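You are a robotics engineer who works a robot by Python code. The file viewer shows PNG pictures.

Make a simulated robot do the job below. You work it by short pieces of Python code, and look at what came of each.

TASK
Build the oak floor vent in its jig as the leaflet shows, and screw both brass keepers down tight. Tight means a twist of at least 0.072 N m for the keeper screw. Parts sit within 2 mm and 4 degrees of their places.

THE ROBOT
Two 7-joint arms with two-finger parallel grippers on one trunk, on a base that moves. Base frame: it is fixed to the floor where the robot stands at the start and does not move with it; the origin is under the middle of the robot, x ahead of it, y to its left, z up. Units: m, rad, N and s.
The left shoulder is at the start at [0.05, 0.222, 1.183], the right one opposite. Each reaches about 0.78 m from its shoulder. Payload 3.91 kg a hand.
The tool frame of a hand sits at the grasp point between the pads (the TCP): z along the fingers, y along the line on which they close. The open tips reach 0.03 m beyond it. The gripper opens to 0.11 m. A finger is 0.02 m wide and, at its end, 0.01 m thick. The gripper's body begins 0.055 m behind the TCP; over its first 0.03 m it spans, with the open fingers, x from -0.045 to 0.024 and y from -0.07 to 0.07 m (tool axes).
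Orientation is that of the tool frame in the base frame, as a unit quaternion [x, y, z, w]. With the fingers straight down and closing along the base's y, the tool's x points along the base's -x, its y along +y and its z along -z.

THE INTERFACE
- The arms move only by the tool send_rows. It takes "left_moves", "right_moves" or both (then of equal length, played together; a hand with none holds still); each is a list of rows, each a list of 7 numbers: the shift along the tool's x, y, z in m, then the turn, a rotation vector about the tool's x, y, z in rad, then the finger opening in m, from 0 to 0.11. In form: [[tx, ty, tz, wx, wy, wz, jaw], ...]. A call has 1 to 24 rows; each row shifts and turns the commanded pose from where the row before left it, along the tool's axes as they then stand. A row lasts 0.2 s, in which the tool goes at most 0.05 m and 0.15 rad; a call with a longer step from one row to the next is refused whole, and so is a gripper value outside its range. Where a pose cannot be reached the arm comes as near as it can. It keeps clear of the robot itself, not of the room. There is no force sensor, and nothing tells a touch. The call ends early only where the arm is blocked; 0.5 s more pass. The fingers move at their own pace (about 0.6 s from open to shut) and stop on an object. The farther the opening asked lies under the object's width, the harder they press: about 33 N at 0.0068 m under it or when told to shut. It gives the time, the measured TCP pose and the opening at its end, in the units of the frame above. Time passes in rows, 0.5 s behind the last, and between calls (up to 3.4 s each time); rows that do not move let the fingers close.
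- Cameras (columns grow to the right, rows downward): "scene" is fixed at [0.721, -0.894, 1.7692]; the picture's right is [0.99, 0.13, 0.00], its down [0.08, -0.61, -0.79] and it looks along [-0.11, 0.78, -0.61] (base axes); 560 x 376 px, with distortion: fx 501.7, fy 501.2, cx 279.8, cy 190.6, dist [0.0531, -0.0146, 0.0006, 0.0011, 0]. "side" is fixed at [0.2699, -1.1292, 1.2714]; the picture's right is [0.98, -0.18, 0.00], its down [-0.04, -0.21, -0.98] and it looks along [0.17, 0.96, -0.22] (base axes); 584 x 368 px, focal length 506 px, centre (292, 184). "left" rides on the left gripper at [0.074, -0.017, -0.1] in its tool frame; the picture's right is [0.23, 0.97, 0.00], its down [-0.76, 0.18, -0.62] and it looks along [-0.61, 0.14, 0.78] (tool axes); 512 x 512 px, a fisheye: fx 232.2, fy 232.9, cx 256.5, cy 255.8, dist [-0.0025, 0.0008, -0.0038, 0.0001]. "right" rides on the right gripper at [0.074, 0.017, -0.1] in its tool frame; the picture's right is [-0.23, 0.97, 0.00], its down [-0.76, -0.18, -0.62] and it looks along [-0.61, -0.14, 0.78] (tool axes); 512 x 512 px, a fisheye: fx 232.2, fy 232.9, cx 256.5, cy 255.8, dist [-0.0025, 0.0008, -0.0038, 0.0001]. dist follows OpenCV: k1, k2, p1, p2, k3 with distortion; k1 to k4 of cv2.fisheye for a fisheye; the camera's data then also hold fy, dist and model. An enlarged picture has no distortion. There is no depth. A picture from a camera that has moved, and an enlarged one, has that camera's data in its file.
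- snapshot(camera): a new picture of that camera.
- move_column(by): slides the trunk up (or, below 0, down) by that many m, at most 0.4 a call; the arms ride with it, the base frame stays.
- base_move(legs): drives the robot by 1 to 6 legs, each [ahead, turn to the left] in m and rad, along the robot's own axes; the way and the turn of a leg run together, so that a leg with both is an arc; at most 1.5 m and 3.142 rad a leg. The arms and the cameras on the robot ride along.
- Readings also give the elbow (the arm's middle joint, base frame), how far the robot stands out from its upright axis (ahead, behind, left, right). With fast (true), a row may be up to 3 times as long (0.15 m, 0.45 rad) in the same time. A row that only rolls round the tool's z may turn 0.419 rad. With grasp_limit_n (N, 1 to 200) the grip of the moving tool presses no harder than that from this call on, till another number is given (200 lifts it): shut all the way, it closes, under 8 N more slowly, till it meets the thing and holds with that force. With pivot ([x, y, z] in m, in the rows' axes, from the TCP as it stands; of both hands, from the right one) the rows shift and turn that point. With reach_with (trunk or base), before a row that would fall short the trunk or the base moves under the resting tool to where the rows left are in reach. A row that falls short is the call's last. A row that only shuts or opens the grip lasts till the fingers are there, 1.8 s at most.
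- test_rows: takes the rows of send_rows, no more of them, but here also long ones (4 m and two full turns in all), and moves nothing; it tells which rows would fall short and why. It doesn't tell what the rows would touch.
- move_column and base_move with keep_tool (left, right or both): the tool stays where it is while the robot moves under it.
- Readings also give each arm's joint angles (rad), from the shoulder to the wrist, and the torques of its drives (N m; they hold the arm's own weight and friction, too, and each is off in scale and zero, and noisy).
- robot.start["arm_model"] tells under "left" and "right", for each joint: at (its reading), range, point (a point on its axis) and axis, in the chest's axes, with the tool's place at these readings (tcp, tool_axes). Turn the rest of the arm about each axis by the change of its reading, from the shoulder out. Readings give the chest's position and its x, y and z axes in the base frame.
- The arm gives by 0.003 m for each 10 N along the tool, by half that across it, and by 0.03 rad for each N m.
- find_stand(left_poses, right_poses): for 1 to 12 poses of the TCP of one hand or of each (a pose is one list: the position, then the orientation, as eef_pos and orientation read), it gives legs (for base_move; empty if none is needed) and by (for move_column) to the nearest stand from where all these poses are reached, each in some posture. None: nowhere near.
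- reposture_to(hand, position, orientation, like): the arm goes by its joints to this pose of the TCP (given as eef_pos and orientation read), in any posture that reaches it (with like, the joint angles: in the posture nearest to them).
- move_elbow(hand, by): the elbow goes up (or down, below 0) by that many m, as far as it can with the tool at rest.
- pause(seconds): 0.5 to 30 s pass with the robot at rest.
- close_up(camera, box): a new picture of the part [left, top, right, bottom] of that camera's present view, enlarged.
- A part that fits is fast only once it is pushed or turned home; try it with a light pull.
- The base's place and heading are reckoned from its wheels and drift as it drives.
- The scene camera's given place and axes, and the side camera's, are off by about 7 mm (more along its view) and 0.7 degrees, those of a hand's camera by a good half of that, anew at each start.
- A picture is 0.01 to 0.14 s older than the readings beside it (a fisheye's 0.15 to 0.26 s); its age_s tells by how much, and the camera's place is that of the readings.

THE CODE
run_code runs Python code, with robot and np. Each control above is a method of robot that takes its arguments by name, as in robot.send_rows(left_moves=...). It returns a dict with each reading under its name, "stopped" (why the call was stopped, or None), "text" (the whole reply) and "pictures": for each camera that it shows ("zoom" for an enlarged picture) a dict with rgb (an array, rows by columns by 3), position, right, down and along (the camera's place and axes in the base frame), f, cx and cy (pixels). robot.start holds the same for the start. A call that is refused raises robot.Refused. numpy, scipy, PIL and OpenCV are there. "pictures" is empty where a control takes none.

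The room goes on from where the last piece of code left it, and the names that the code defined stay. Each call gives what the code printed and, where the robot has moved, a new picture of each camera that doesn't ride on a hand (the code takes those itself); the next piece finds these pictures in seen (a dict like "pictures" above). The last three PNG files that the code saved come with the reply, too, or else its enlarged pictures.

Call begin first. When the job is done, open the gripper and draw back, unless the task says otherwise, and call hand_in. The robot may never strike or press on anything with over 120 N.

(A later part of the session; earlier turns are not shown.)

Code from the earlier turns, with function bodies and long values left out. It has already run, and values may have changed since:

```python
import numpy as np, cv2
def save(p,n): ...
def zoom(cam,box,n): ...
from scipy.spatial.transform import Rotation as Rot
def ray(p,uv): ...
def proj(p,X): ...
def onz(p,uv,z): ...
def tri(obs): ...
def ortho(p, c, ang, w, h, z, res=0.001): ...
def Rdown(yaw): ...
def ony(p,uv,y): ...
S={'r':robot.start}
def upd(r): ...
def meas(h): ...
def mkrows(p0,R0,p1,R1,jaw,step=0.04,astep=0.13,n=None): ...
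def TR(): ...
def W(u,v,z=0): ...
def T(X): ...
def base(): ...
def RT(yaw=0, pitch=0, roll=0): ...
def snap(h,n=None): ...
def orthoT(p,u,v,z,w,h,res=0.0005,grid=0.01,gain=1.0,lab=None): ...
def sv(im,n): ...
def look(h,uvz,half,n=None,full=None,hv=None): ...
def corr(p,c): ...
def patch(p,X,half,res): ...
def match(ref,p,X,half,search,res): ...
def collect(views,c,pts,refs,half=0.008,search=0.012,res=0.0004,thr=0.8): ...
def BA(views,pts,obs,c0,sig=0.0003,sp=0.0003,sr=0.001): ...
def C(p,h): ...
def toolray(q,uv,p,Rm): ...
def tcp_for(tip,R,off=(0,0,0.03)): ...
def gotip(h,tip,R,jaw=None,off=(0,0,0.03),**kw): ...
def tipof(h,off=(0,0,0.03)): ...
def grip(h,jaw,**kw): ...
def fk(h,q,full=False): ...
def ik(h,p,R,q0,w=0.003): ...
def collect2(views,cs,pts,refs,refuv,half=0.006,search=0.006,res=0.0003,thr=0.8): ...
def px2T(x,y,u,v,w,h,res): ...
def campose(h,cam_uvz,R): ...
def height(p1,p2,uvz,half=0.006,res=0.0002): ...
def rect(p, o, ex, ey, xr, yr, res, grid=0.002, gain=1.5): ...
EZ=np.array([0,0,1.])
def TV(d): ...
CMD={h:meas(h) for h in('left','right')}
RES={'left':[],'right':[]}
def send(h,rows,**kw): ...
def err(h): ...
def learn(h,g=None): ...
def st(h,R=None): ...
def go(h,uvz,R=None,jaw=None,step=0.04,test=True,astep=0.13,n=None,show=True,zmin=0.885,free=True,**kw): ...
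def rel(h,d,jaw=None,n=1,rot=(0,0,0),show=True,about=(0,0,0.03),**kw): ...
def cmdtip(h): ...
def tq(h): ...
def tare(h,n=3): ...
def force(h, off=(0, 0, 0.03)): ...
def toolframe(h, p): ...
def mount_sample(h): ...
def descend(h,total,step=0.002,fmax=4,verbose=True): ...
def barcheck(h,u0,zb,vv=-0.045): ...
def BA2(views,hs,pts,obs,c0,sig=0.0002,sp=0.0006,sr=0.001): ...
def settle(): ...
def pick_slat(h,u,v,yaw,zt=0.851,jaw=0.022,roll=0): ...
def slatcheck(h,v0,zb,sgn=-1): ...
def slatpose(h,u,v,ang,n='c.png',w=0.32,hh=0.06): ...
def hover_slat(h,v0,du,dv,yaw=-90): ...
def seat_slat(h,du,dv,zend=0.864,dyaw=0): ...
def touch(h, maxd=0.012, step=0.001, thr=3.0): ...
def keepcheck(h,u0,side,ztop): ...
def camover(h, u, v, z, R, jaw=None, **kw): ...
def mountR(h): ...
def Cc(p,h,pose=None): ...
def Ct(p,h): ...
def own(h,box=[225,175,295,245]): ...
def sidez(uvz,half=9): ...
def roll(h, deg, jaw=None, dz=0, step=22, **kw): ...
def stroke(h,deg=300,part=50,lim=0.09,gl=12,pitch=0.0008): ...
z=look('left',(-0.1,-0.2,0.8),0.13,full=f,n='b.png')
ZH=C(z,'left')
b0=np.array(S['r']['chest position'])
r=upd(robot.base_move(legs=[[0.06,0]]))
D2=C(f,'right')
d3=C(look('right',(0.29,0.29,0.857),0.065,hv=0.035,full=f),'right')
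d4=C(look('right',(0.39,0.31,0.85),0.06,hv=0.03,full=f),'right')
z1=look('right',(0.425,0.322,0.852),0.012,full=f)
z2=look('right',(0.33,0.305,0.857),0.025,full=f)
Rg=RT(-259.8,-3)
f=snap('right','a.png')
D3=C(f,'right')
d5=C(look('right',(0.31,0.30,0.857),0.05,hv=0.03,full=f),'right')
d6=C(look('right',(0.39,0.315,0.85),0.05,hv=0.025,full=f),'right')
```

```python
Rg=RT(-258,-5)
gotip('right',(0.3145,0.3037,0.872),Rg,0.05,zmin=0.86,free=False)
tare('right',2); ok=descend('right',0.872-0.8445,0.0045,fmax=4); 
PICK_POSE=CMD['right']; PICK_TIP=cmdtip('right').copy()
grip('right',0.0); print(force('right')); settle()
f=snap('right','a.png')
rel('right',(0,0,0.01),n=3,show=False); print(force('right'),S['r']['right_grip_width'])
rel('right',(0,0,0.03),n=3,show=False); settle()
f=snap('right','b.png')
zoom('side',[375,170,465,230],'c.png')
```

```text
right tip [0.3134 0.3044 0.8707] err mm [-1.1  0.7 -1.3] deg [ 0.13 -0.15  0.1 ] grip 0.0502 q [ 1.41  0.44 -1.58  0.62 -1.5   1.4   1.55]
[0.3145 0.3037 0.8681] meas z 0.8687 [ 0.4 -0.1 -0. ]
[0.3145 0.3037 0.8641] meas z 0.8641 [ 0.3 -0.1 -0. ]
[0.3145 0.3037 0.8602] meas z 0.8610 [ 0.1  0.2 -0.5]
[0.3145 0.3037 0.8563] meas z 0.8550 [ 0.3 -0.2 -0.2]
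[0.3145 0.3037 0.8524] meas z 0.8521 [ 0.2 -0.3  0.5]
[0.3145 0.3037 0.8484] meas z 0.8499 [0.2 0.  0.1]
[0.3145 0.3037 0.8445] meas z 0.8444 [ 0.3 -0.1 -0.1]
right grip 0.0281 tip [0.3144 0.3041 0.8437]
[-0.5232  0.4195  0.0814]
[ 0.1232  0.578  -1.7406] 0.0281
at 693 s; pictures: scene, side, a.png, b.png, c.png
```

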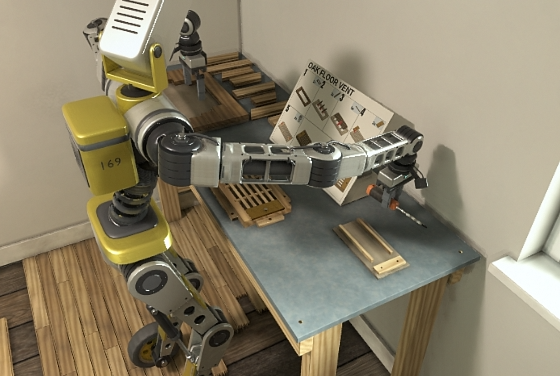

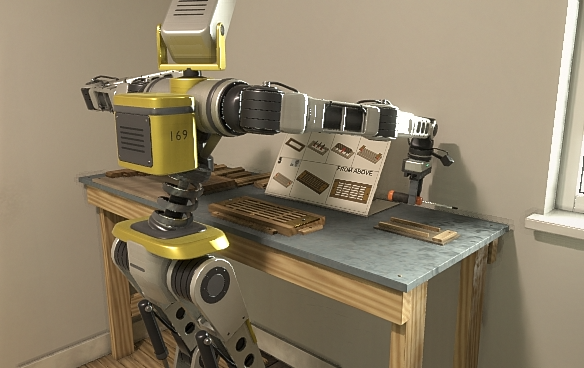

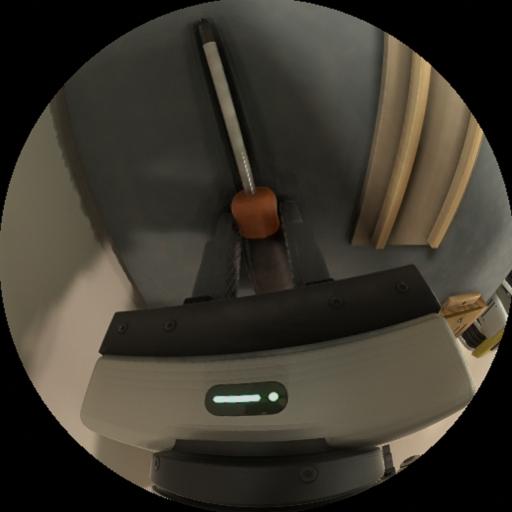

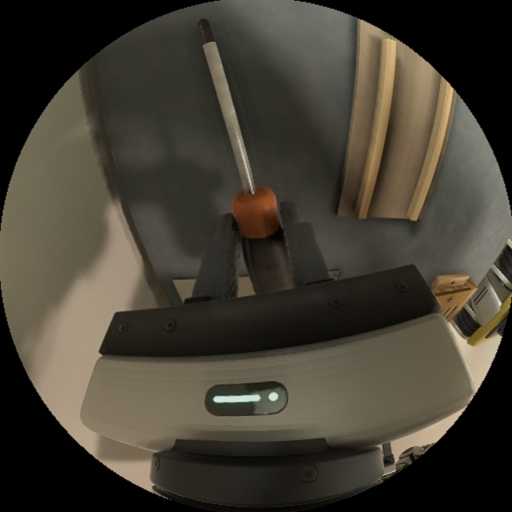

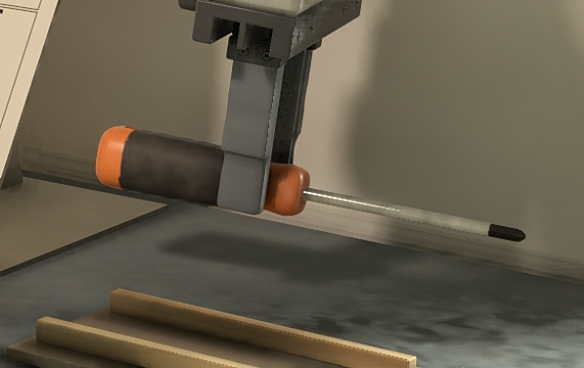

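```python
gotip('right',(0.35,0.15,0.95),RT(-258,-5),step=0.03)
def Raxes(x,z):
    x=np.array(x,float);z=np.array(z,float);x/=np.linalg.norm(x);z-=x*(x@z);z/=np.linalg.norm(z)
    return TR()*Rot.from_matrix(np.stack([x,np.cross(z,x),z],1))
for hd in (60,75,90):
    zt_=np.array([-np.sin(np.radians(hd)),np.cos(np.radians(hd)),0]); RH=Raxes([0,0,-1],zt_)
    HP=np.array([0.25,0.0,1.0]); tcp=HP-0.0195*zt_
    p0,R0=CMD['right']; rows=mkrows(p0,R0,W(*tcp),RH,0.0)
    print(hd,len(rows),robot.test_rows(right_moves=rows)['text'])
    q=np.array(S['r']['right_joint angles']); p,R=p0,R0
    for w in rows:
        p=p+R.apply(w[:3]); R=R*Rot.from_rotvec(w[3:6]); q,e=ik('right',p,R,q)
    print(np.round(q,2),round(e,4),T(fk('right',q,True)[2][3]))
    q,e=ik('left',W(0.25,0,1.055),RT(hd-90),np.array(S['r']['left_joint angles'])); print('  left',np.round(q,2),round(e,4))
```

```text
right tip [0.3483 0.1491 0.9504] err mm [-1.8 -0.9  0.4] deg [ 0.03 -0.21 -0.04] grip 0.0281 q [ 1.52  1.1  -1.56  1.69 -1.52  1.51  1.98]
60 13 every row is in reach
[ 1.55  1.8  -2.36  2.26  0.37  0.7   0.5 ] 0.0 [ 0.5615 -0.2972  1.1714]
  left [ 1.81 -0.4  -1.57  1.27  1.81 -1.53  1.12] 0.0275
75 12 every row is in reach
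[ 1.13  1.65 -1.89  2.1   0.22  0.92  0.7 ] 0.0 [ 0.5655 -0.2488  1.1808]
  left [ 1.81 -0.4  -1.57  1.27  1.81 -1.53  1.38] 0.0276
90 12 every row is in reach
[ 1.01  1.52 -1.66  1.94  0.02  1.14  0.91] 0.0 [ 0.5627 -0.2136  1.1645]
  left [ 1.81 -0.4  -1.57  1.27  1.81 -1.53  1.64] 0.0276
at 695 s; pictures: scene, side
```

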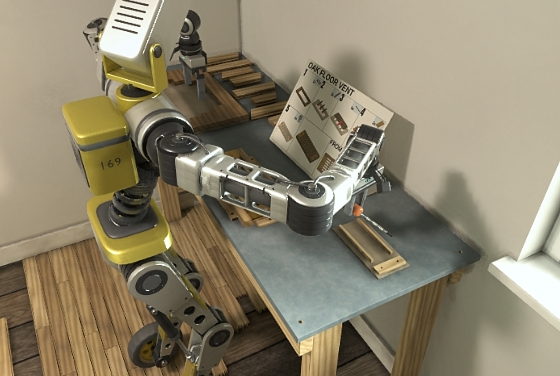

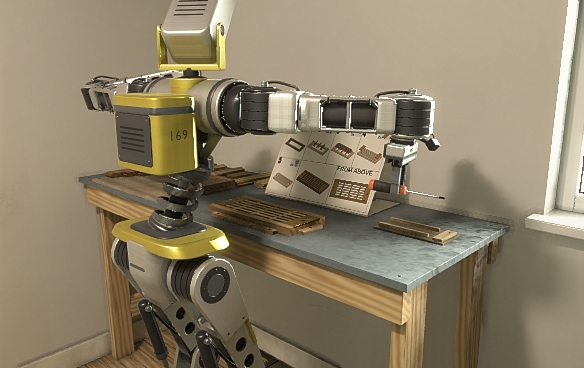

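```python
hd=75; zt_=np.array([-np.sin(np.radians(hd)),np.cos(np.radians(hd)),0]); RH=Raxes([0,0,-1],zt_)
HP=np.array([0.08,0.08,1.02])
gotip('right',(0.35,0.12,1.0),RT(-258,-5),step=0.03,show=False)
go('right',np.array([0.30,0.04,1.03])-0.0195*zt_,RH,step=0.03,astep=0.1)
go('right',HP-0.0195*zt_,RH,step=0.03); settle()
RL=RT(hd-90)
go('left',(-0.10,0.02,1.12),RT(-90+hd-75),0.11); settle()
f=snap('left','a.png'); fr=snap('right','b.png'); zoom('side',[230,120,350,240],'c.png')
```

```text
right tip [0.2887 0.0429 1.0287] err mm [-1.2  0.2 -1.3] deg [ 0.03 -0.08  0.  ] grip 0.0281 q [ 1.22  1.67 -1.77  1.94  0.15  1.06  0.96]
right tip [0.0712 0.0806 1.0209] err mm [ 1.3 -2.1  1. ] deg [ 0.05 -0.15 -0.04] grip 0.0281 q [ 1.08  1.1  -1.62  2.12  0.51  0.34  0.58]
left tip [-0.1002  0.0196  1.0904] err mm [-0.2 -0.5  0.4] deg [0.1  0.05 0.19] grip 0.1096 q [ 1.78  0.75 -1.32  2.13  1.91 -1.81 -0.16]
at 706 s; pictures: scene, side, a.png, b.png, c.png
```

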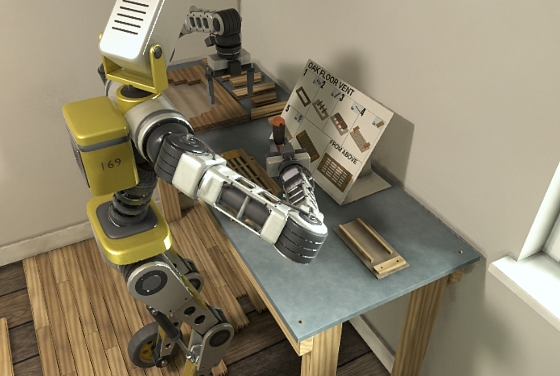

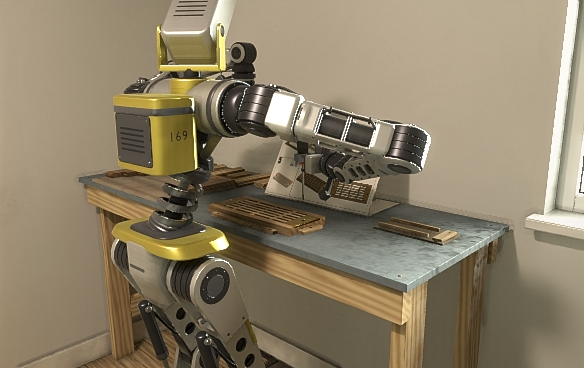

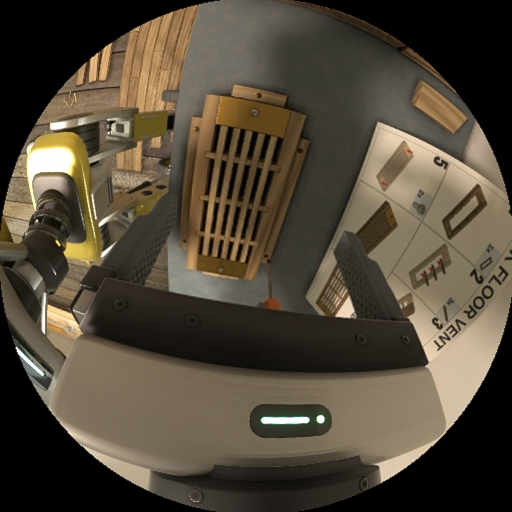

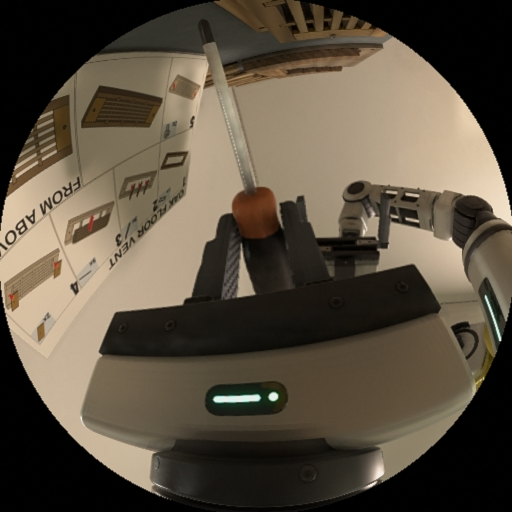

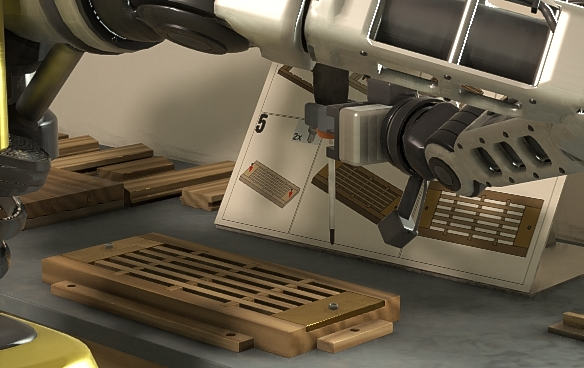

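```python
go('left',(-0.05,0.03,1.16),RL,0.07,show=False)
go('left',(0.08,0.08,1.15),RL,0.07); settle()
f=snap('left','a.png'); fr=snap('right')
def tz(h,pt,half,full):
    # enlarged picture round a point in the tool frame, posed in the tool frame
    q=Ct(full,h); c=np.array([pt+np.array([a,b,c_])*half for a in(-1,1) for b in(-1,1) for c_ in(-1,1)]); uv=proj(q,c)
    box=[int(max(0,uv[:,0].min())),int(max(0,uv[:,1].min())),int(min(512,uv[:,0].max()+1)),int(min(512,uv[:,1].max()+1))]
    return Ct(robot.close_up(camera=h,box=box)['pictures']['zoom'],h)
EX,EY=np.array([1.,0,0]),np.array([0,1.,0])
zl1=tz('left',np.array([0,0,0.215]),np.array([0.012,0.02,0.06]),f); zl2=tz('left',np.array([0,0,0.10]),np.array([0.02,0.025,0.06]),f)
im1=np.hstack([rect(zl2,np.zeros(3),EZ,EY,(0.04,0.15),(-0.025,0.025),0.0002,grid=0.002),rect(zl1,np.zeros(3),EZ,EY,(0.15,0.27),(-0.025,0.025),0.0002,grid=0.002)])
zr1=tz('right',np.array([0.105,0,0.02]),np.array([0.025,0.01,0.005]),fr); zr2=tz('right',np.array([0.045,0,0.02]),np.array([0.035,0.02,0.005]),fr)
im2=np.hstack([rect(zr2,np.array([0,0,0.0195]),EX,EY,(0.0,0.08),(-0.015,0.015),0.000125,grid=0.001),rect(zr1,np.array([0,0,0.0195]),EX,EY,(0.08,0.135),(-0.015,0.015),0.000125,grid=0.001)])
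sv(im1,'b.png'); sv(im2,'c.png')
```

```text
left tip [0.081  0.0802 1.12  ] err mm [ 1.   0.2 -0. ] deg [ 0.   -0.   -0.16] grip 0.0698 q [ 1.96  0.11 -1.51  1.49  1.95 -1.7   1.13]
at 710 s; pictures: scene, side, a.png, b.png, c.png
```

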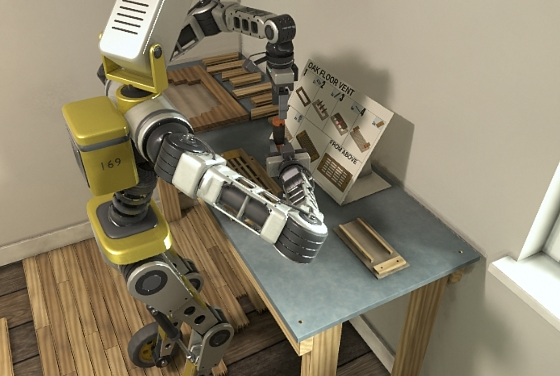

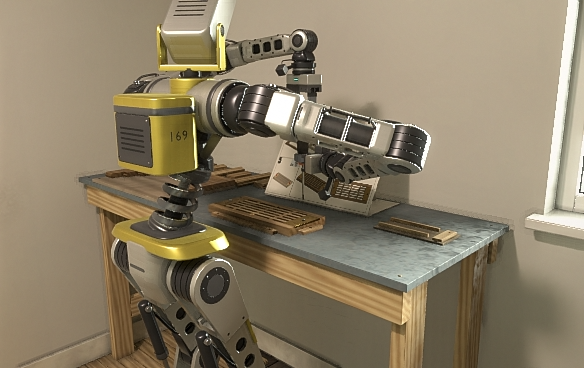

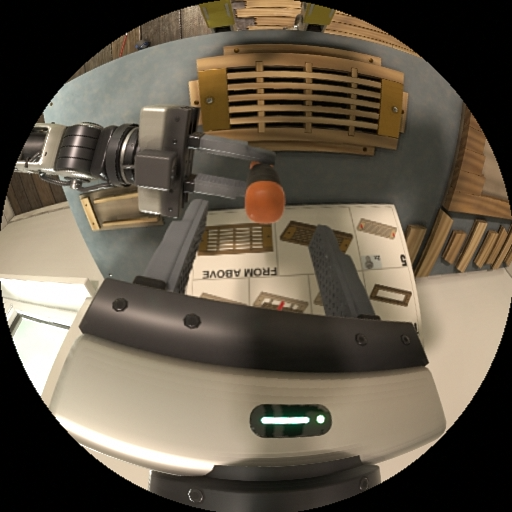

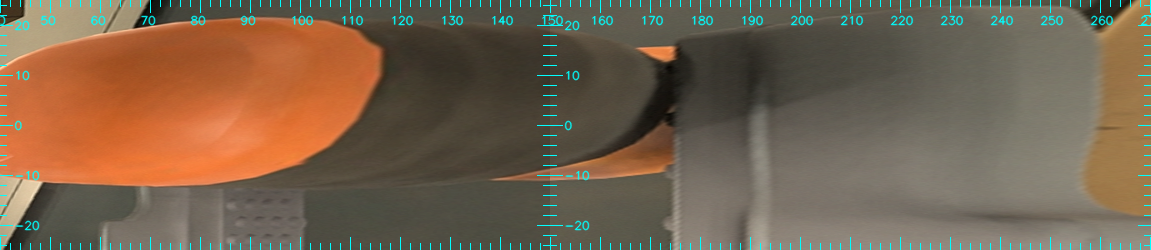

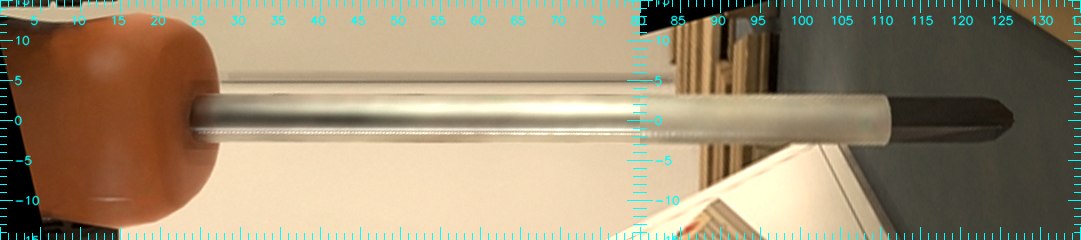

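```python
xl=TR().inv().apply(RL.apply([1,0,0])); yl=TR().inv().apply(RL.apply([0,1,0])); print(xl,yl)
go('left',np.array([0.08,0.08,1.15])+0.11*xl+0.017*yl,RL,0.11,show=False)
go('left',np.array([0.08,0.08,1.11])+0.11*xl+0.017*yl,RT(hd-90,-10),0.11); settle()
f=snap('left','a.png')
def wz(h,uvz,half,full):
    q=Cc(full,h); c=np.array([W(*uvz)+np.array([a,b,c_])*half for a in(-1,1) for b in(-1,1) for c_ in(-1,1)]); uv=proj(q,c)
    box=[int(max(0,uv[:,0].min())),int(max(0,uv[:,1].min())),int(min(512,uv[:,0].max()+1)),int(min(512,uv[:,1].max()+1))]
    return Cc(robot.close_up(camera=h,box=box)['pictures']['zoom'],h)
za=wz('left',(0.08,0.08,0.945),np.array([0.015,0.015,0.06]),f); zb=wz('left',(0.08,0.08,1.05),np.array([0.02,0.02,0.06]),f)
o=W(0.08,0.08,0)
sv(np.hstack([rect(za,o,EZ,TV(yl),(0.885,1.0),(-0.025,0.025),0.0002,grid=0.002),rect(zb,o,EZ,TV(yl),(1.0,1.12),(-0.025,0.025),0.0002,grid=0.002)]),'b.png')
```

```text
[-0.2588 -0.9659  0.    ] [-0.9659  0.2588  0.    ]
left tip [ 0.0372 -0.0164  1.0798] err mm [ 0.7  0.4 -0.7] deg [ 0.   -0.06 -0.08] grip 0.1097 q [ 1.99  0.31 -1.5   2.15  1.84 -1.51  1.56]
at 713 s; pictures: scene, side, a.png, b.png
```

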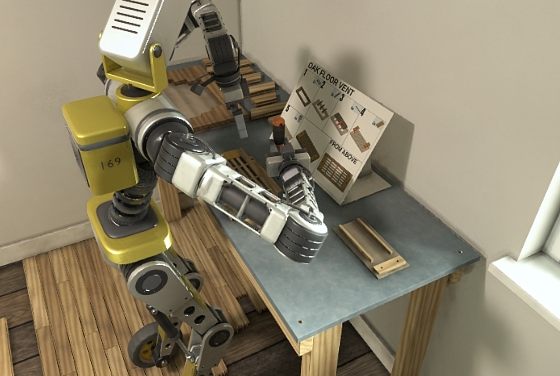

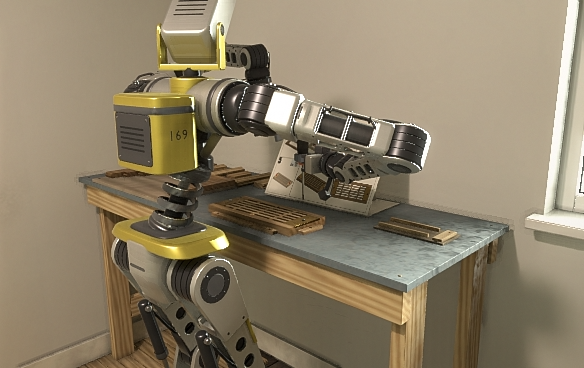

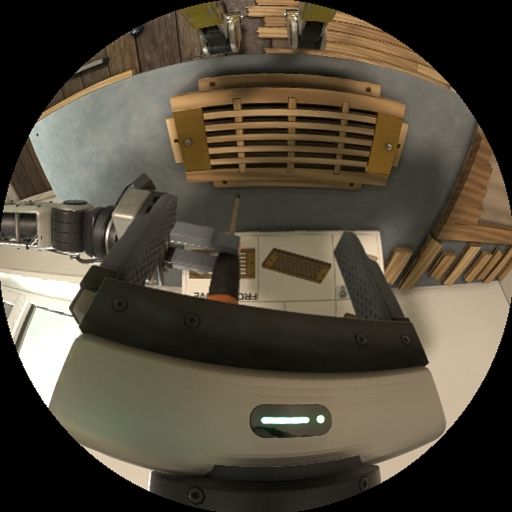

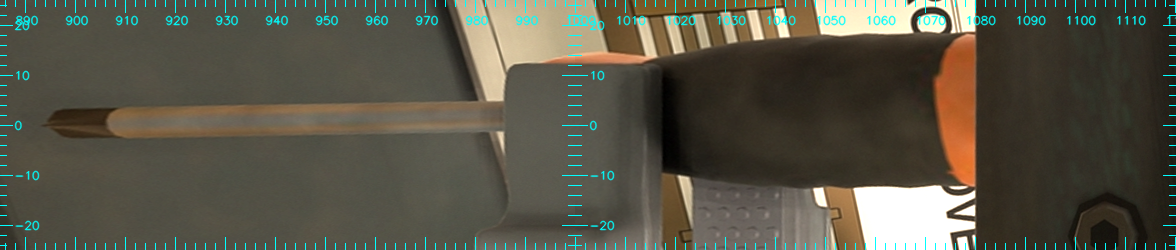

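```python
RL2=RT(hd-90,0,0.95)
go('left',np.array([0.08,0.08,1.15])+0.11*xl+0.01*yl,RL,0.06,show=False)
go('left',np.array([0.08,0.08,1.15])+0.0048*yl,RL2,0.06)
go('left',np.array([0.08,0.08,1.11])+0.0042*yl,RL2,0.06,step=0.015)
go('left',np.array([0.08,0.08,1.075])+0.0036*yl,RL2,0.06,step=0.015); settle()
f=snap('left','a.png'); fr=snap('right')
zr=Ct(own('right',[215,215,315,315]),'right'); save(zr,'b.png')
sv(rect(zr,np.array([0,0,0.0195-0.030-0.008]),EY,EX,(-0.025,0.025),(-0.045,-0.01),0.00008,grid=0.001,gain=2),'c.png')
```

```text
left tip [0.0779 0.0811 1.1198] err mm [ 2.1 -0.1 -0.2] deg [0.11 0.09 0.07] grip 0.0605 q [ 1.94  0.13 -1.5   1.51  1.94 -1.7   1.13]
left tip [0.0769 0.0826 1.0798] err mm [ 0.5  1.5 -0.2] deg [0.11 0.09 0.07] grip 0.0605 q [ 1.89  0.14 -1.56  1.57  1.89 -1.61  1.15]
left tip [0.0782 0.0811 1.0438] err mm [ 1.2  0.3 -1.2] deg [0.11 0.09 0.07] grip 0.0605 q [ 1.83  0.15 -1.6   1.61  1.83 -1.56  1.18]
at 719 s; pictures: scene, side, a.png, b.png, c.png
```

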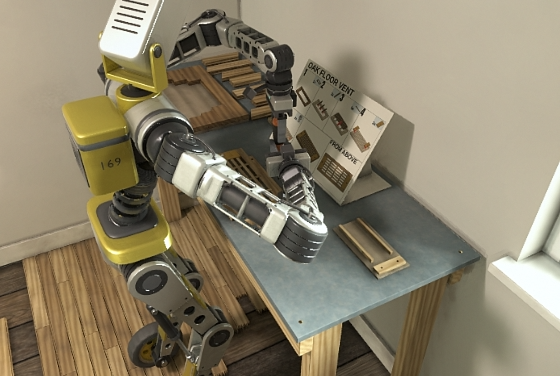

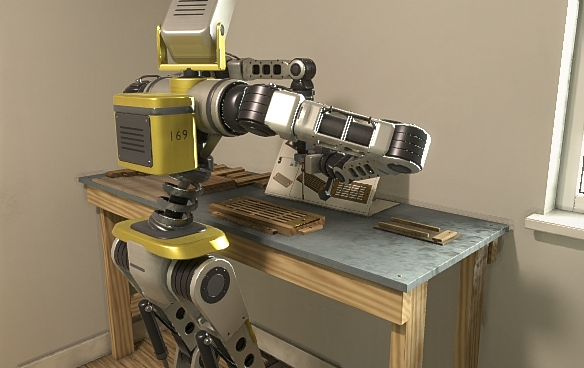

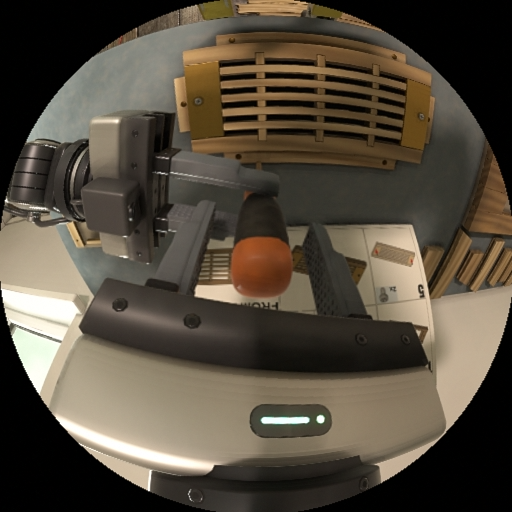

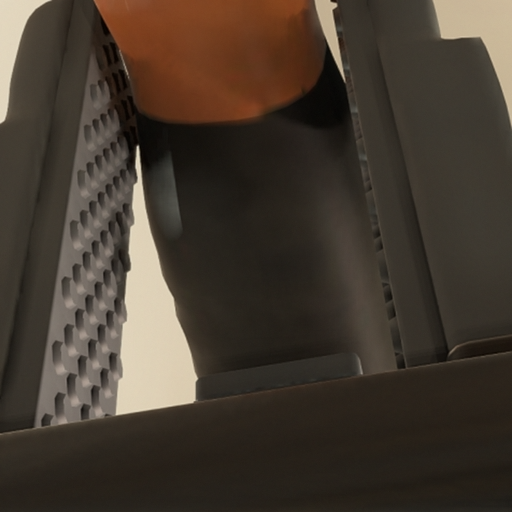

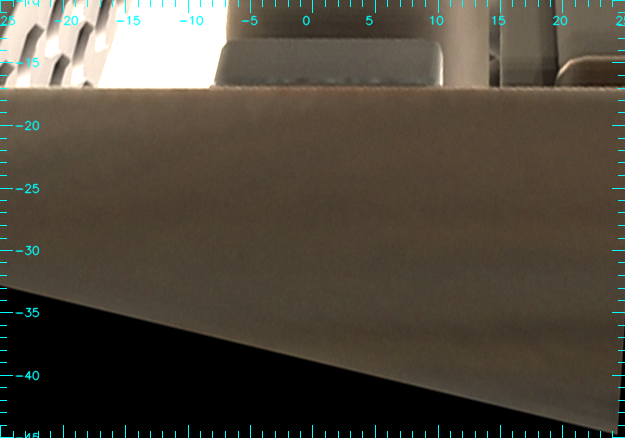

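```python
tare('left',2); tare('right',2)
grip('left',0.0,grasp_limit_n=200); settle(); print(force('left'),force('right'),S['r']['left_grip_width'])
HAND_L=CMD['left']; HAND_R=CMD['right']
if 0.026<S['r']['left_grip_width']<0.04:
    grip('right',0.06); settle(); print(force('left'),force('right'))
    rel('right',-0.05*zt_,n=3,show=False); settle()
f=snap('left','a.png'); fr=snap('right','b.png'); zoom('side',[230,120,350,240],'c.png')
```

```text
left grip 0.0288 tip [0.0782 0.0811 1.044 ]
[ 0.8249 -0.6832  1.0192] [-2.7557  1.3509 -0.3046] 0.0288
right grip 0.0598 tip [0.071  0.0806 1.0213]
[-0.045   0.0925 -1.1379] [0.368  0.198  1.0868]
at 724 s; pictures: scene, side, a.png, b.png, c.png
```

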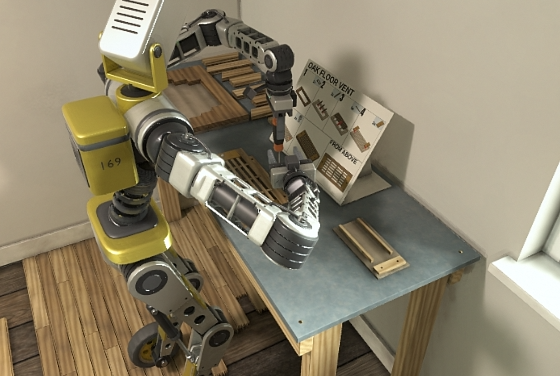

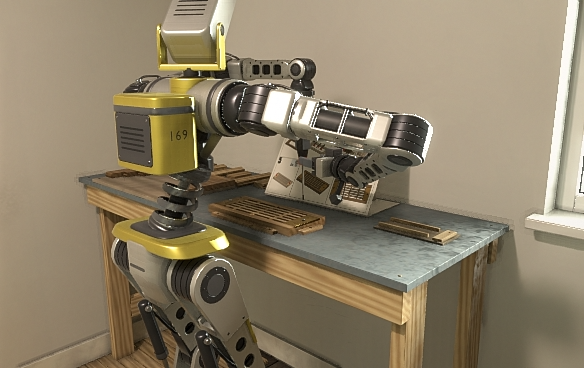

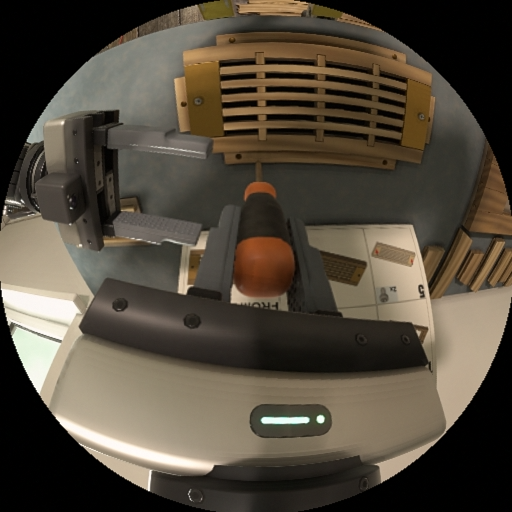

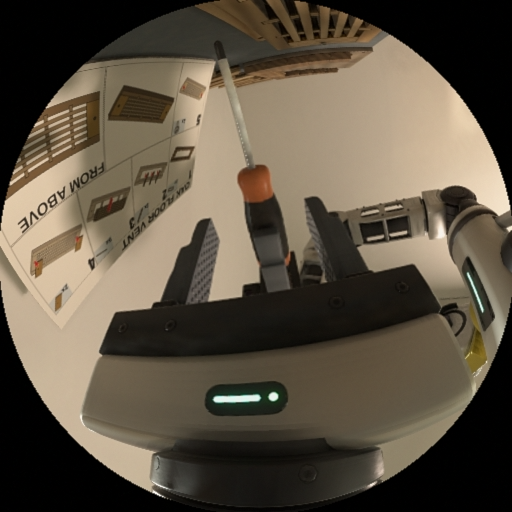

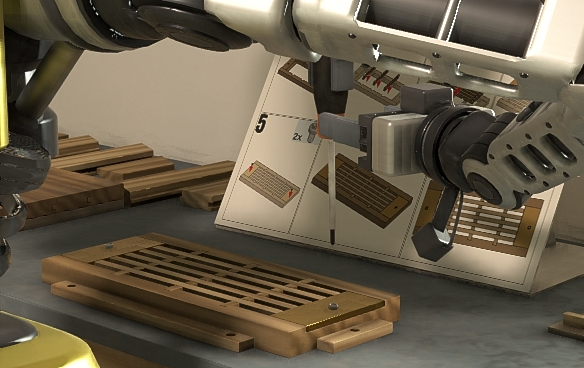

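```python
go('left',(0.08,0.08,1.125),RT(30)); settle()
ims=[];INFO=[]
yr=TR().inv().apply(RH.apply([0,1,0])); print(yr)
def bitview(zc=0.965):
    fr=snap('right'); p=cmdtip('left'); z=wz('right',(p[0],p[1],zc),np.array([0.008,0.008,0.025]),fr); z2=wz('right',(p[0],p[1],zc+0.06),np.array([0.008,0.008,0.035]),fr)
    o=W(p[0],p[1],0)
    return np.vstack([rect(z2,o,TV(yr),EZ,(-0.008,0.008),(zc+0.055,zc+0.075),0.00008,grid=0.001,gain=1.3),rect(z,o,TV(yr),EZ,(-0.008,0.008),(zc-0.025,zc+0.01),0.00008,grid=0.001,gain=2.5)])
for k in range(6):
    ims.append(bitview()); st('left')
    if k<5: roll('left',[45,45,90,45,45][k]); settle()
sv(np.hstack([im[:680,:200] for im in ims]),'a.png')
```

```text
left tip [0.0797 0.079  1.0953] err mm [-0.3 -1.1  0.3] deg [ 0.11 -0.01 -0.05] grip 0.0288 q [ 1.97  0.12 -1.6   1.54  1.97 -1.6   1.92]
[-0.2588 -0.9659  0.    ]
left tip [0.0797 0.0789 1.0951] err mm [-0.3 -1.   0.1] deg [ 0.1  -0.   -0.04] grip 0.0288 q [ 1.97  0.12 -1.6   1.54  1.97 -1.6   1.92]
left tip [0.0796 0.08   1.0958] err mm [-0.2  0.3  0.8] deg [-0.32  0.15  0.08] grip 0.0288 q [ 1.9   0.12 -1.52  1.53  1.9  -1.67  1.15]
left tip [0.08   0.0806 1.0949] err mm [-0.   0.8 -0.1] deg [-0.02 -0.16  0.22] grip 0.0288 q [ 1.86  0.12 -1.47  1.54  1.86 -1.71  0.39]
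left tip [0.0799 0.0807 1.0951] err mm [0.  0.8 0.1] deg [-0.    0.23  0.22] grip 0.0288 q [ 1.81  0.11 -1.42  1.54  1.81 -1.76 -1.17]
left tip [0.0794 0.0803 1.0951] err mm [-0.4  0.4  0.1] deg [0.08 0.21 0.19] grip 0.0288 q [ 1.82  0.11 -1.42  1.54  1.81 -1.75 -1.95]
left tip [0.0795 0.0805 1.095 ] err mm [-0.3  0.5 -0. ] deg [0.32 0.15 0.11] grip 0.0288 q [ 1.76  0.1  -1.36  1.55  1.76 -1.8  -2.73]
at 734 s; pictures: scene, side, a.png
```

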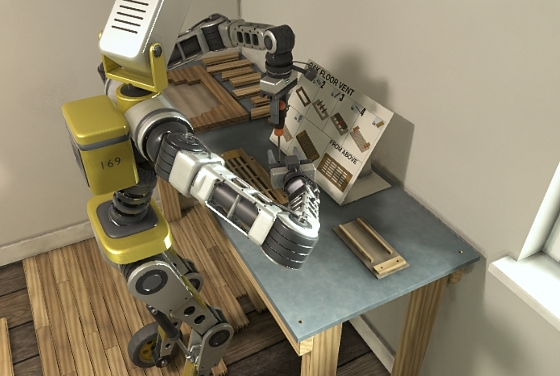

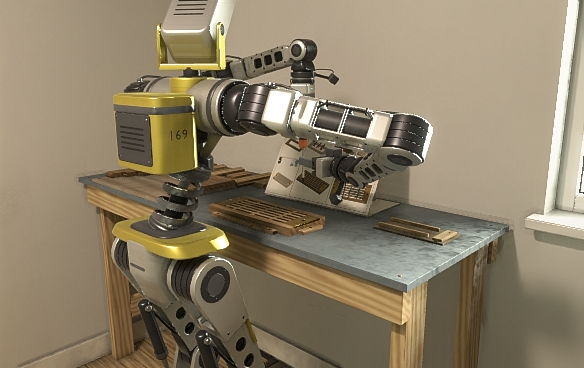

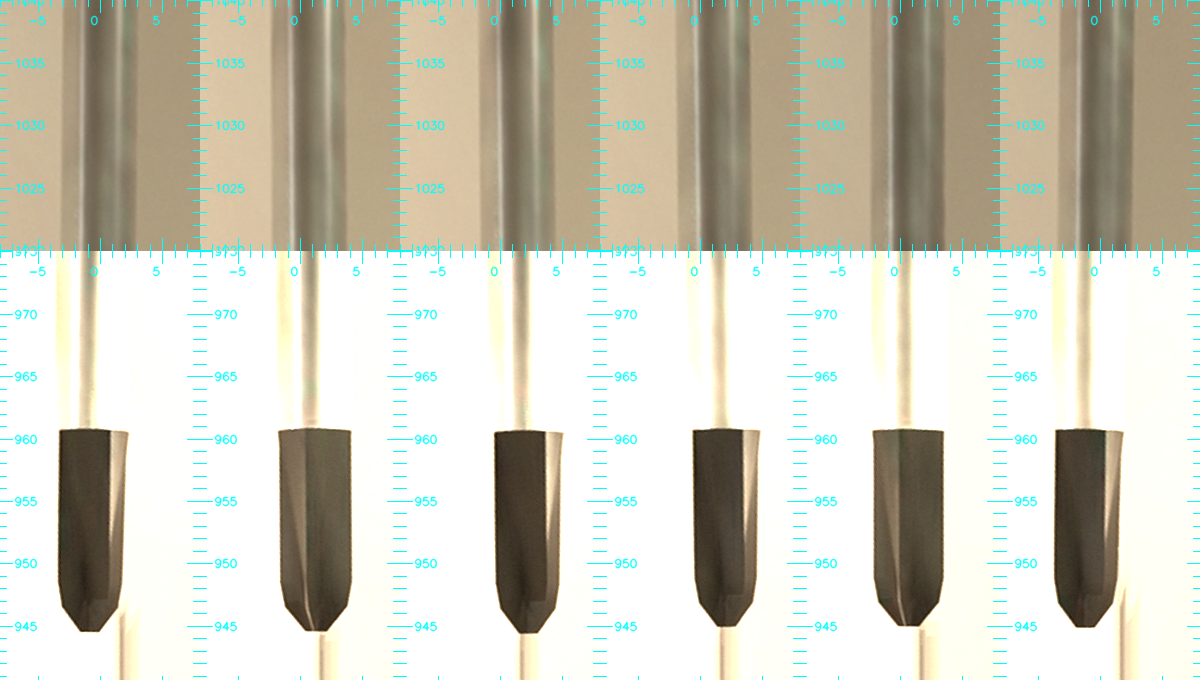

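```python
go('right',np.array([0.31,0.02,1.02]),RH,0.06,show=False)
ETIP=np.array([0.0002,-0.00226,0.180])
ax=np.array([0.001,-0.0148,1.0]); ax/=np.linalg.norm(ax)
Rfix=Rot.align_vectors([[0,0,1.]],[ax])[0]   # takes the driver's axis to tool z
def RD(yaw): return RT(yaw)*Rfix
print(TR().inv().apply(RD(0).apply(ax)))
DRV={'yaw':-240.0}
def bitcmd(): p,R=CMD['left']; return T(p+R.apply(ETIP))
def drv(tip,yaw,step=0.03,astep=8,hold=0):
    # straight way of the bit's tip, turning about the upright through it
    p0,R0=CMD['left']; t0=bitcmd(); y0=DRV['yaw']; tip=np.array(tip,float)
    n=max(1,int(np.ceil(max(np.linalg.norm(tip-t0)/step,abs(yaw-y0)/astep)))); rows=[]; p,R=p0,R0
    for i in range(1,n+1):
        R1=RD(y0+(yaw-y0)*i/n); p1=W(*(t0+(tip-t0)*i/n))-R1.apply(ETIP)
        rows.append([*map(float,R.inv().apply(p1-p)),*map(float,(R.inv()*R1).as_rotvec()),0.0]); p,R=p1,R1
    r=send('left',rows+[[0]*7]*hold); DRV['yaw']=yaw
    return r
drv((0.08,0.08,0.93),-60); st('left')
drv((-0.1,0.02,0.91),0); drv((-0.153,0.0,0.885),0); settle(); st('left'); print(bitcmd())
f=snap('left','a.png'); z=wz('left',(-0.153,0,0.87),np.array([0.015,0.015,0.015]),f); save(z,'b.png'); print(z['f'])
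sv(orthoT(z,-0.153,0,0.866,0.03,0.03,res=0.00005,grid=0.001,gain=1.8),'c.png')
```

```text
[ 0. -0. -1.]
left tip [0.0784 0.0804 1.0793] err mm [-1.6  0.2 -0.7] deg [0.32 0.14 0.08] grip 0.0288 q [ 1.96  0.12 -1.63  1.57  1.94 -1.56  0.36]
left tip [-0.1541 -0.0014  1.0348] err mm [-1.1 -1.4 -0.2] deg [-0.25  0.06 -0.16] grip 0.0288 q [ 2.1   0.98 -1.86  2.31  1.89 -1.51  1.24]
[-0.153 -0.     0.885]
1910.0
at 745 s; pictures: scene, side, a.png, b.png, c.png
```

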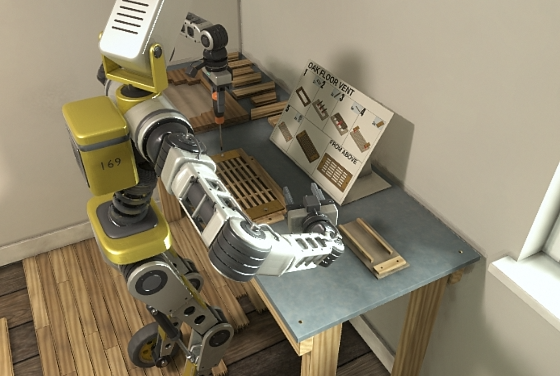

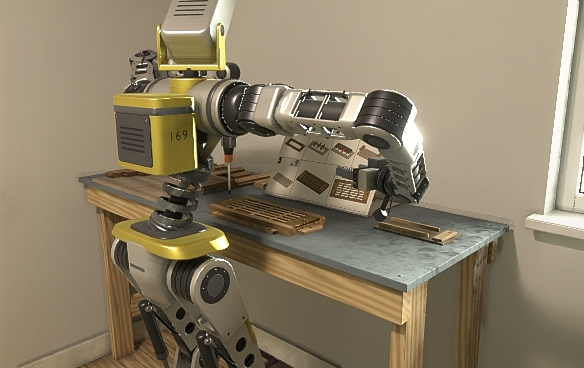

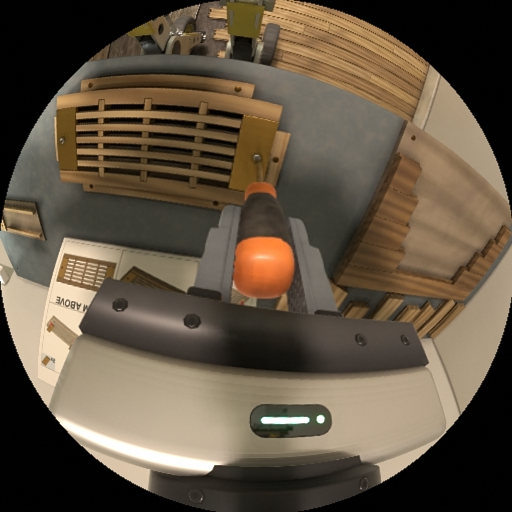

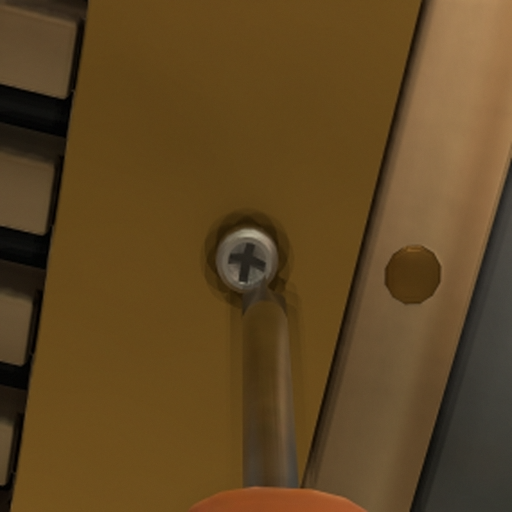

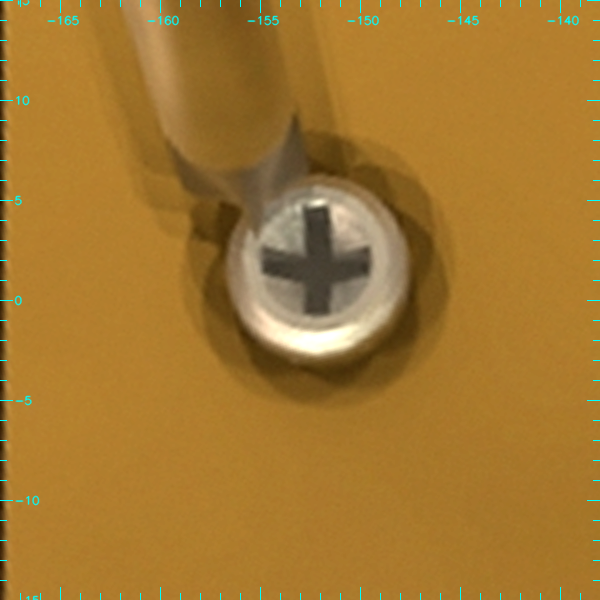

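```python
def bitcheck(u,v):
    f=snap('left'); z=wz('left',(u,v,0.87),np.array([0.012,0.012,0.012]),f)
    a=orthoT(z,u,v,0.8665,0.024,0.024,res=0.000065,grid=0.001,gain=1.8)[:368,:368]
    b=sidez((np.sign(u)*0.154,0,0.870))['rgb'][:,142:442]
    return np.hstack([a,b])
drv((-0.1518,0.0025,0.870),0,step=0.008); settle(); i1=bitcheck(-0.152,0.002)
drv((-0.1518,0.0025,0.870),-90); settle(); i2=bitcheck(-0.152,0.002)
drv((-0.1518,0.0025,0.870),-180); settle(); i3=bitcheck(-0.152,0.002)
drv((-0.1518,0.0025,0.870),90); settle(); i4=bitcheck(-0.152,0.002); st('left')
sv(np.vstack([np.hstack([i1,i2]),np.hstack([i3,i4])]),'a.png')
```

```text
left tip [-0.1522  0.0018  1.0196] err mm [-0.2 -0.6 -0.4] deg [-0.08  0.24 -0.22] grip 0.0288 q [ 2.15  0.96 -1.99  2.3   1.88 -1.42  2.79]
at 761 s; pictures: scene, side, a.png
```

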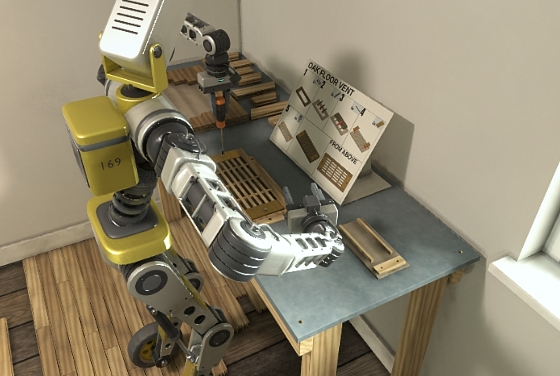

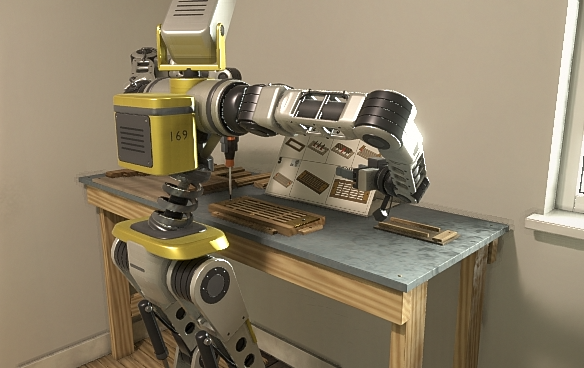

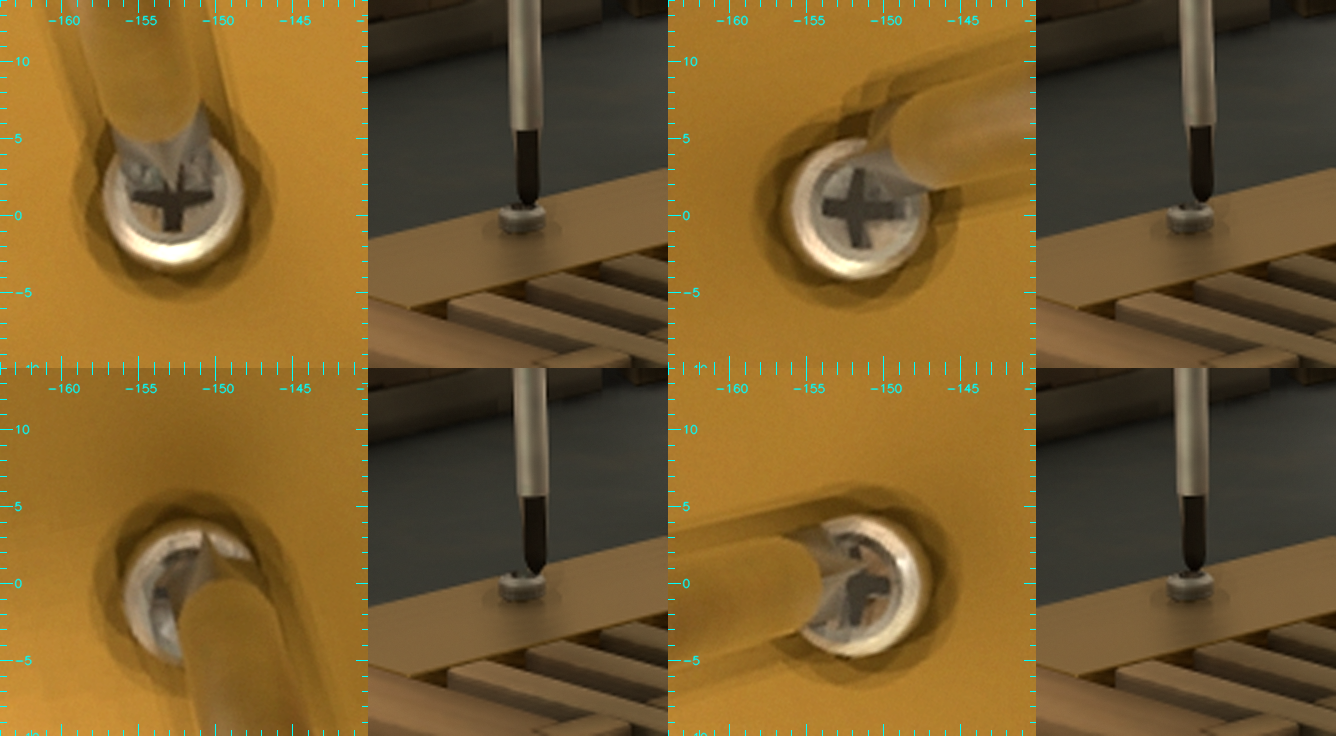

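```python
drv((-0.1521,0.0006,0.8695),87); settle(); i0=bitcheck(-0.152,0.001)
tare('left',3)
def fb(): return force('left',ETIP)
z=0.8695
for i in range(14):
    z-=0.0008; drv((-0.1521,0.0006,z),87); F=fb(); print('%.4f'%z,np.round(F,1),tq('left')[6])
    if F[2]>5: break
settle(); i1=bitcheck(-0.152,0.001); sv(np.hstack([i0,i1]),'a.png')
```

```text
0.8687 [ 0.  -0.   2.2] 0.05
0.8679 [-0.   0.1  1.4] 0.0
0.8671 [0.1 0.5 2.3] 0.02
0.8663 [-0.   0.1  4.7] 0.02
0.8655 [-0.1 -0.1  6.4] 0.07
at 766 s; pictures: scene, side, a.png
```

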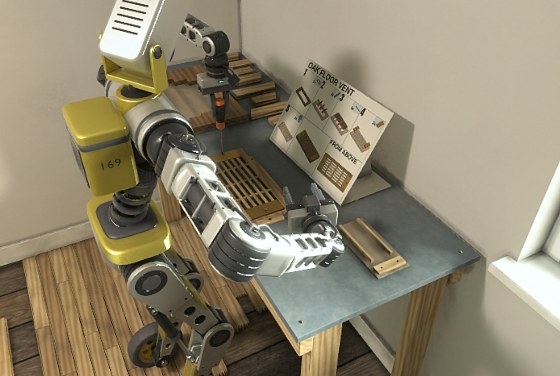

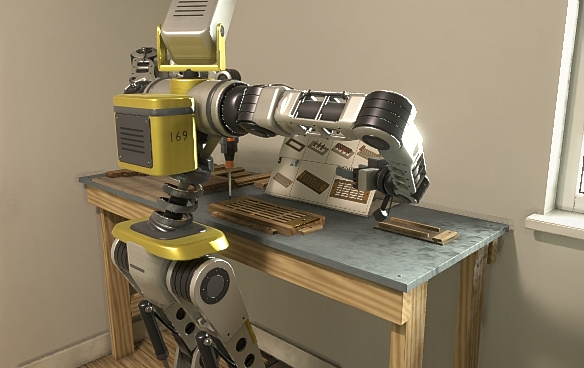

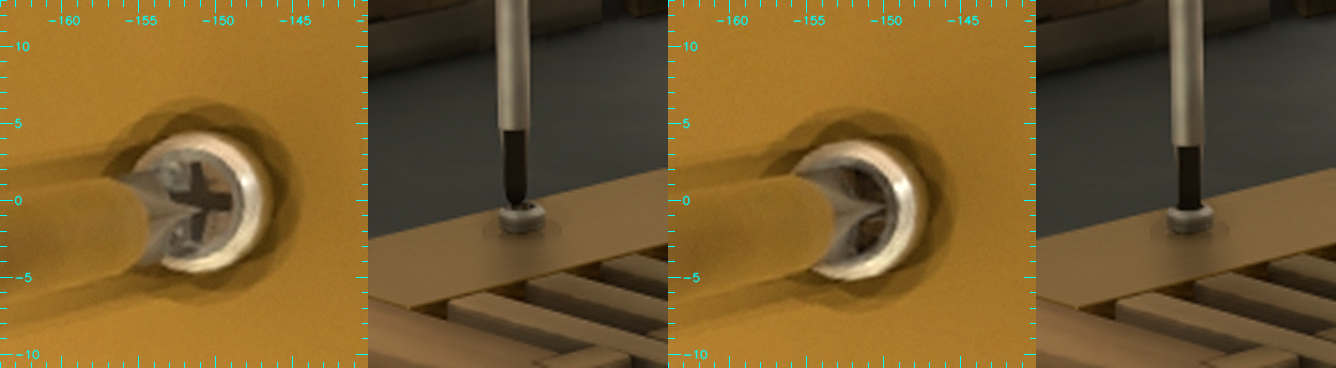

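```python
def t7(n=1):
    a=[tq('left')[6]]
    for i in range(n-1): settle(); a.append(tq('left')[6])
    return float(np.mean(a))
SC={'uv':np.array([-0.1516,0.0009]),'z':0.8645,'y0':87}
def turnto(yaw): return drv((*SC['uv'],SC['z']-0.0008*(SC['y0']-yaw)/360),yaw,astep=3)
turnto(87); print(fb())
LOG=[]
def run_down(ymin,step=6,thr=0.05,b0=None):
    while DRV['yaw']-step>=ymin:
        turnto(DRV['yaw']-step); t=t7(2); F=fb(); LOG.append((DRV['yaw'],t,*F,np.degrees(err('left')[1][2])))
        b=b0 if b0 is not None else np.median([l[1] for l in LOG])
        if len(LOG)>3 and t-b<-thr:
            t=t7(6); print('check',DRV['yaw'],round(t-b,3))
            if t-b<-0.03: return True
    return False
hit=run_down(-93); print(hit); print(np.round(np.array(LOG),3))
i1=bitcheck(-0.152,0.001); sv(i1,'a.png')
```

```text
[-0.2008 -0.0952  7.8978]
False
[[ 81.     -0.02   -0.001   0.02    6.481   0.36 ]
 [ 75.      0.005  -0.118  -0.083   6.813  -0.029]
 [ 69.      0.005  -0.123  -0.273   7.011  -0.012]
 [ 63.      0.015   0.004   0.061   4.203   0.209]
 [ 57.      0.025  -0.189  -0.003   7.049   0.204]
 [ 51.      0.01   -0.149   0.037   6.624   0.448]
 [ 45.      0.005   0.312  -0.302   6.443   0.204]
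 [ 39.      0.04    0.375   0.734   6.462   0.245]
 [ 33.      0.015  -0.009  -0.105   6.993   0.26 ]
 [ 27.      0.005  -0.121  -0.123   6.404   0.38 ]
 [ 21.      0.01    0.509  -0.326   6.906  -0.243]
 [ 15.      0.035   0.499  -0.573   6.493   0.376]
 [  9.      0.005   0.632  -0.441   7.298   0.266]
 [  3.      0.      0.425  -0.422   7.305   0.096]
 [ -3.      0.04    0.544  -0.445   7.182   0.081]
 [ -9.      0.005   1.144  -0.671   6.448   0.272]
 [-15.      0.025   1.194  -0.632   6.779   0.317]
 [-21.      0.      1.034  -0.691   6.559  -0.072]
 [-27.      0.035   1.148  -0.74    7.183   0.056]
 [-33.     -0.02    1.305  -0.559   4.134   0.201]
 [-39.      0.03    1.178  -0.836   6.974   0.245]
 [-45.      0.02    1.225  -0.587   6.708   0.277]
 [-51.      0.005   1.064  -0.684   6.833   0.05 ]
 [-57.      0.055   0.904  -0.864   5.94    0.136]
 [-63.      0.01    0.615  -0.399   4.475   0.157]
 [-69.      0.025   0.724  -1.556   6.569   0.317]
 [-75.      0.      0.343  -1.108   8.045   0.19 ]
 [-81.     -0.03    0.948  -1.407   5.704   0.167]
 [-87.      0.015   0.431  -0.949   4.462   0.265]
 [-93.      0.04    0.645  -1.885   5.709   0.221]]
at 802 s; pictures: scene, side, a.png
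```

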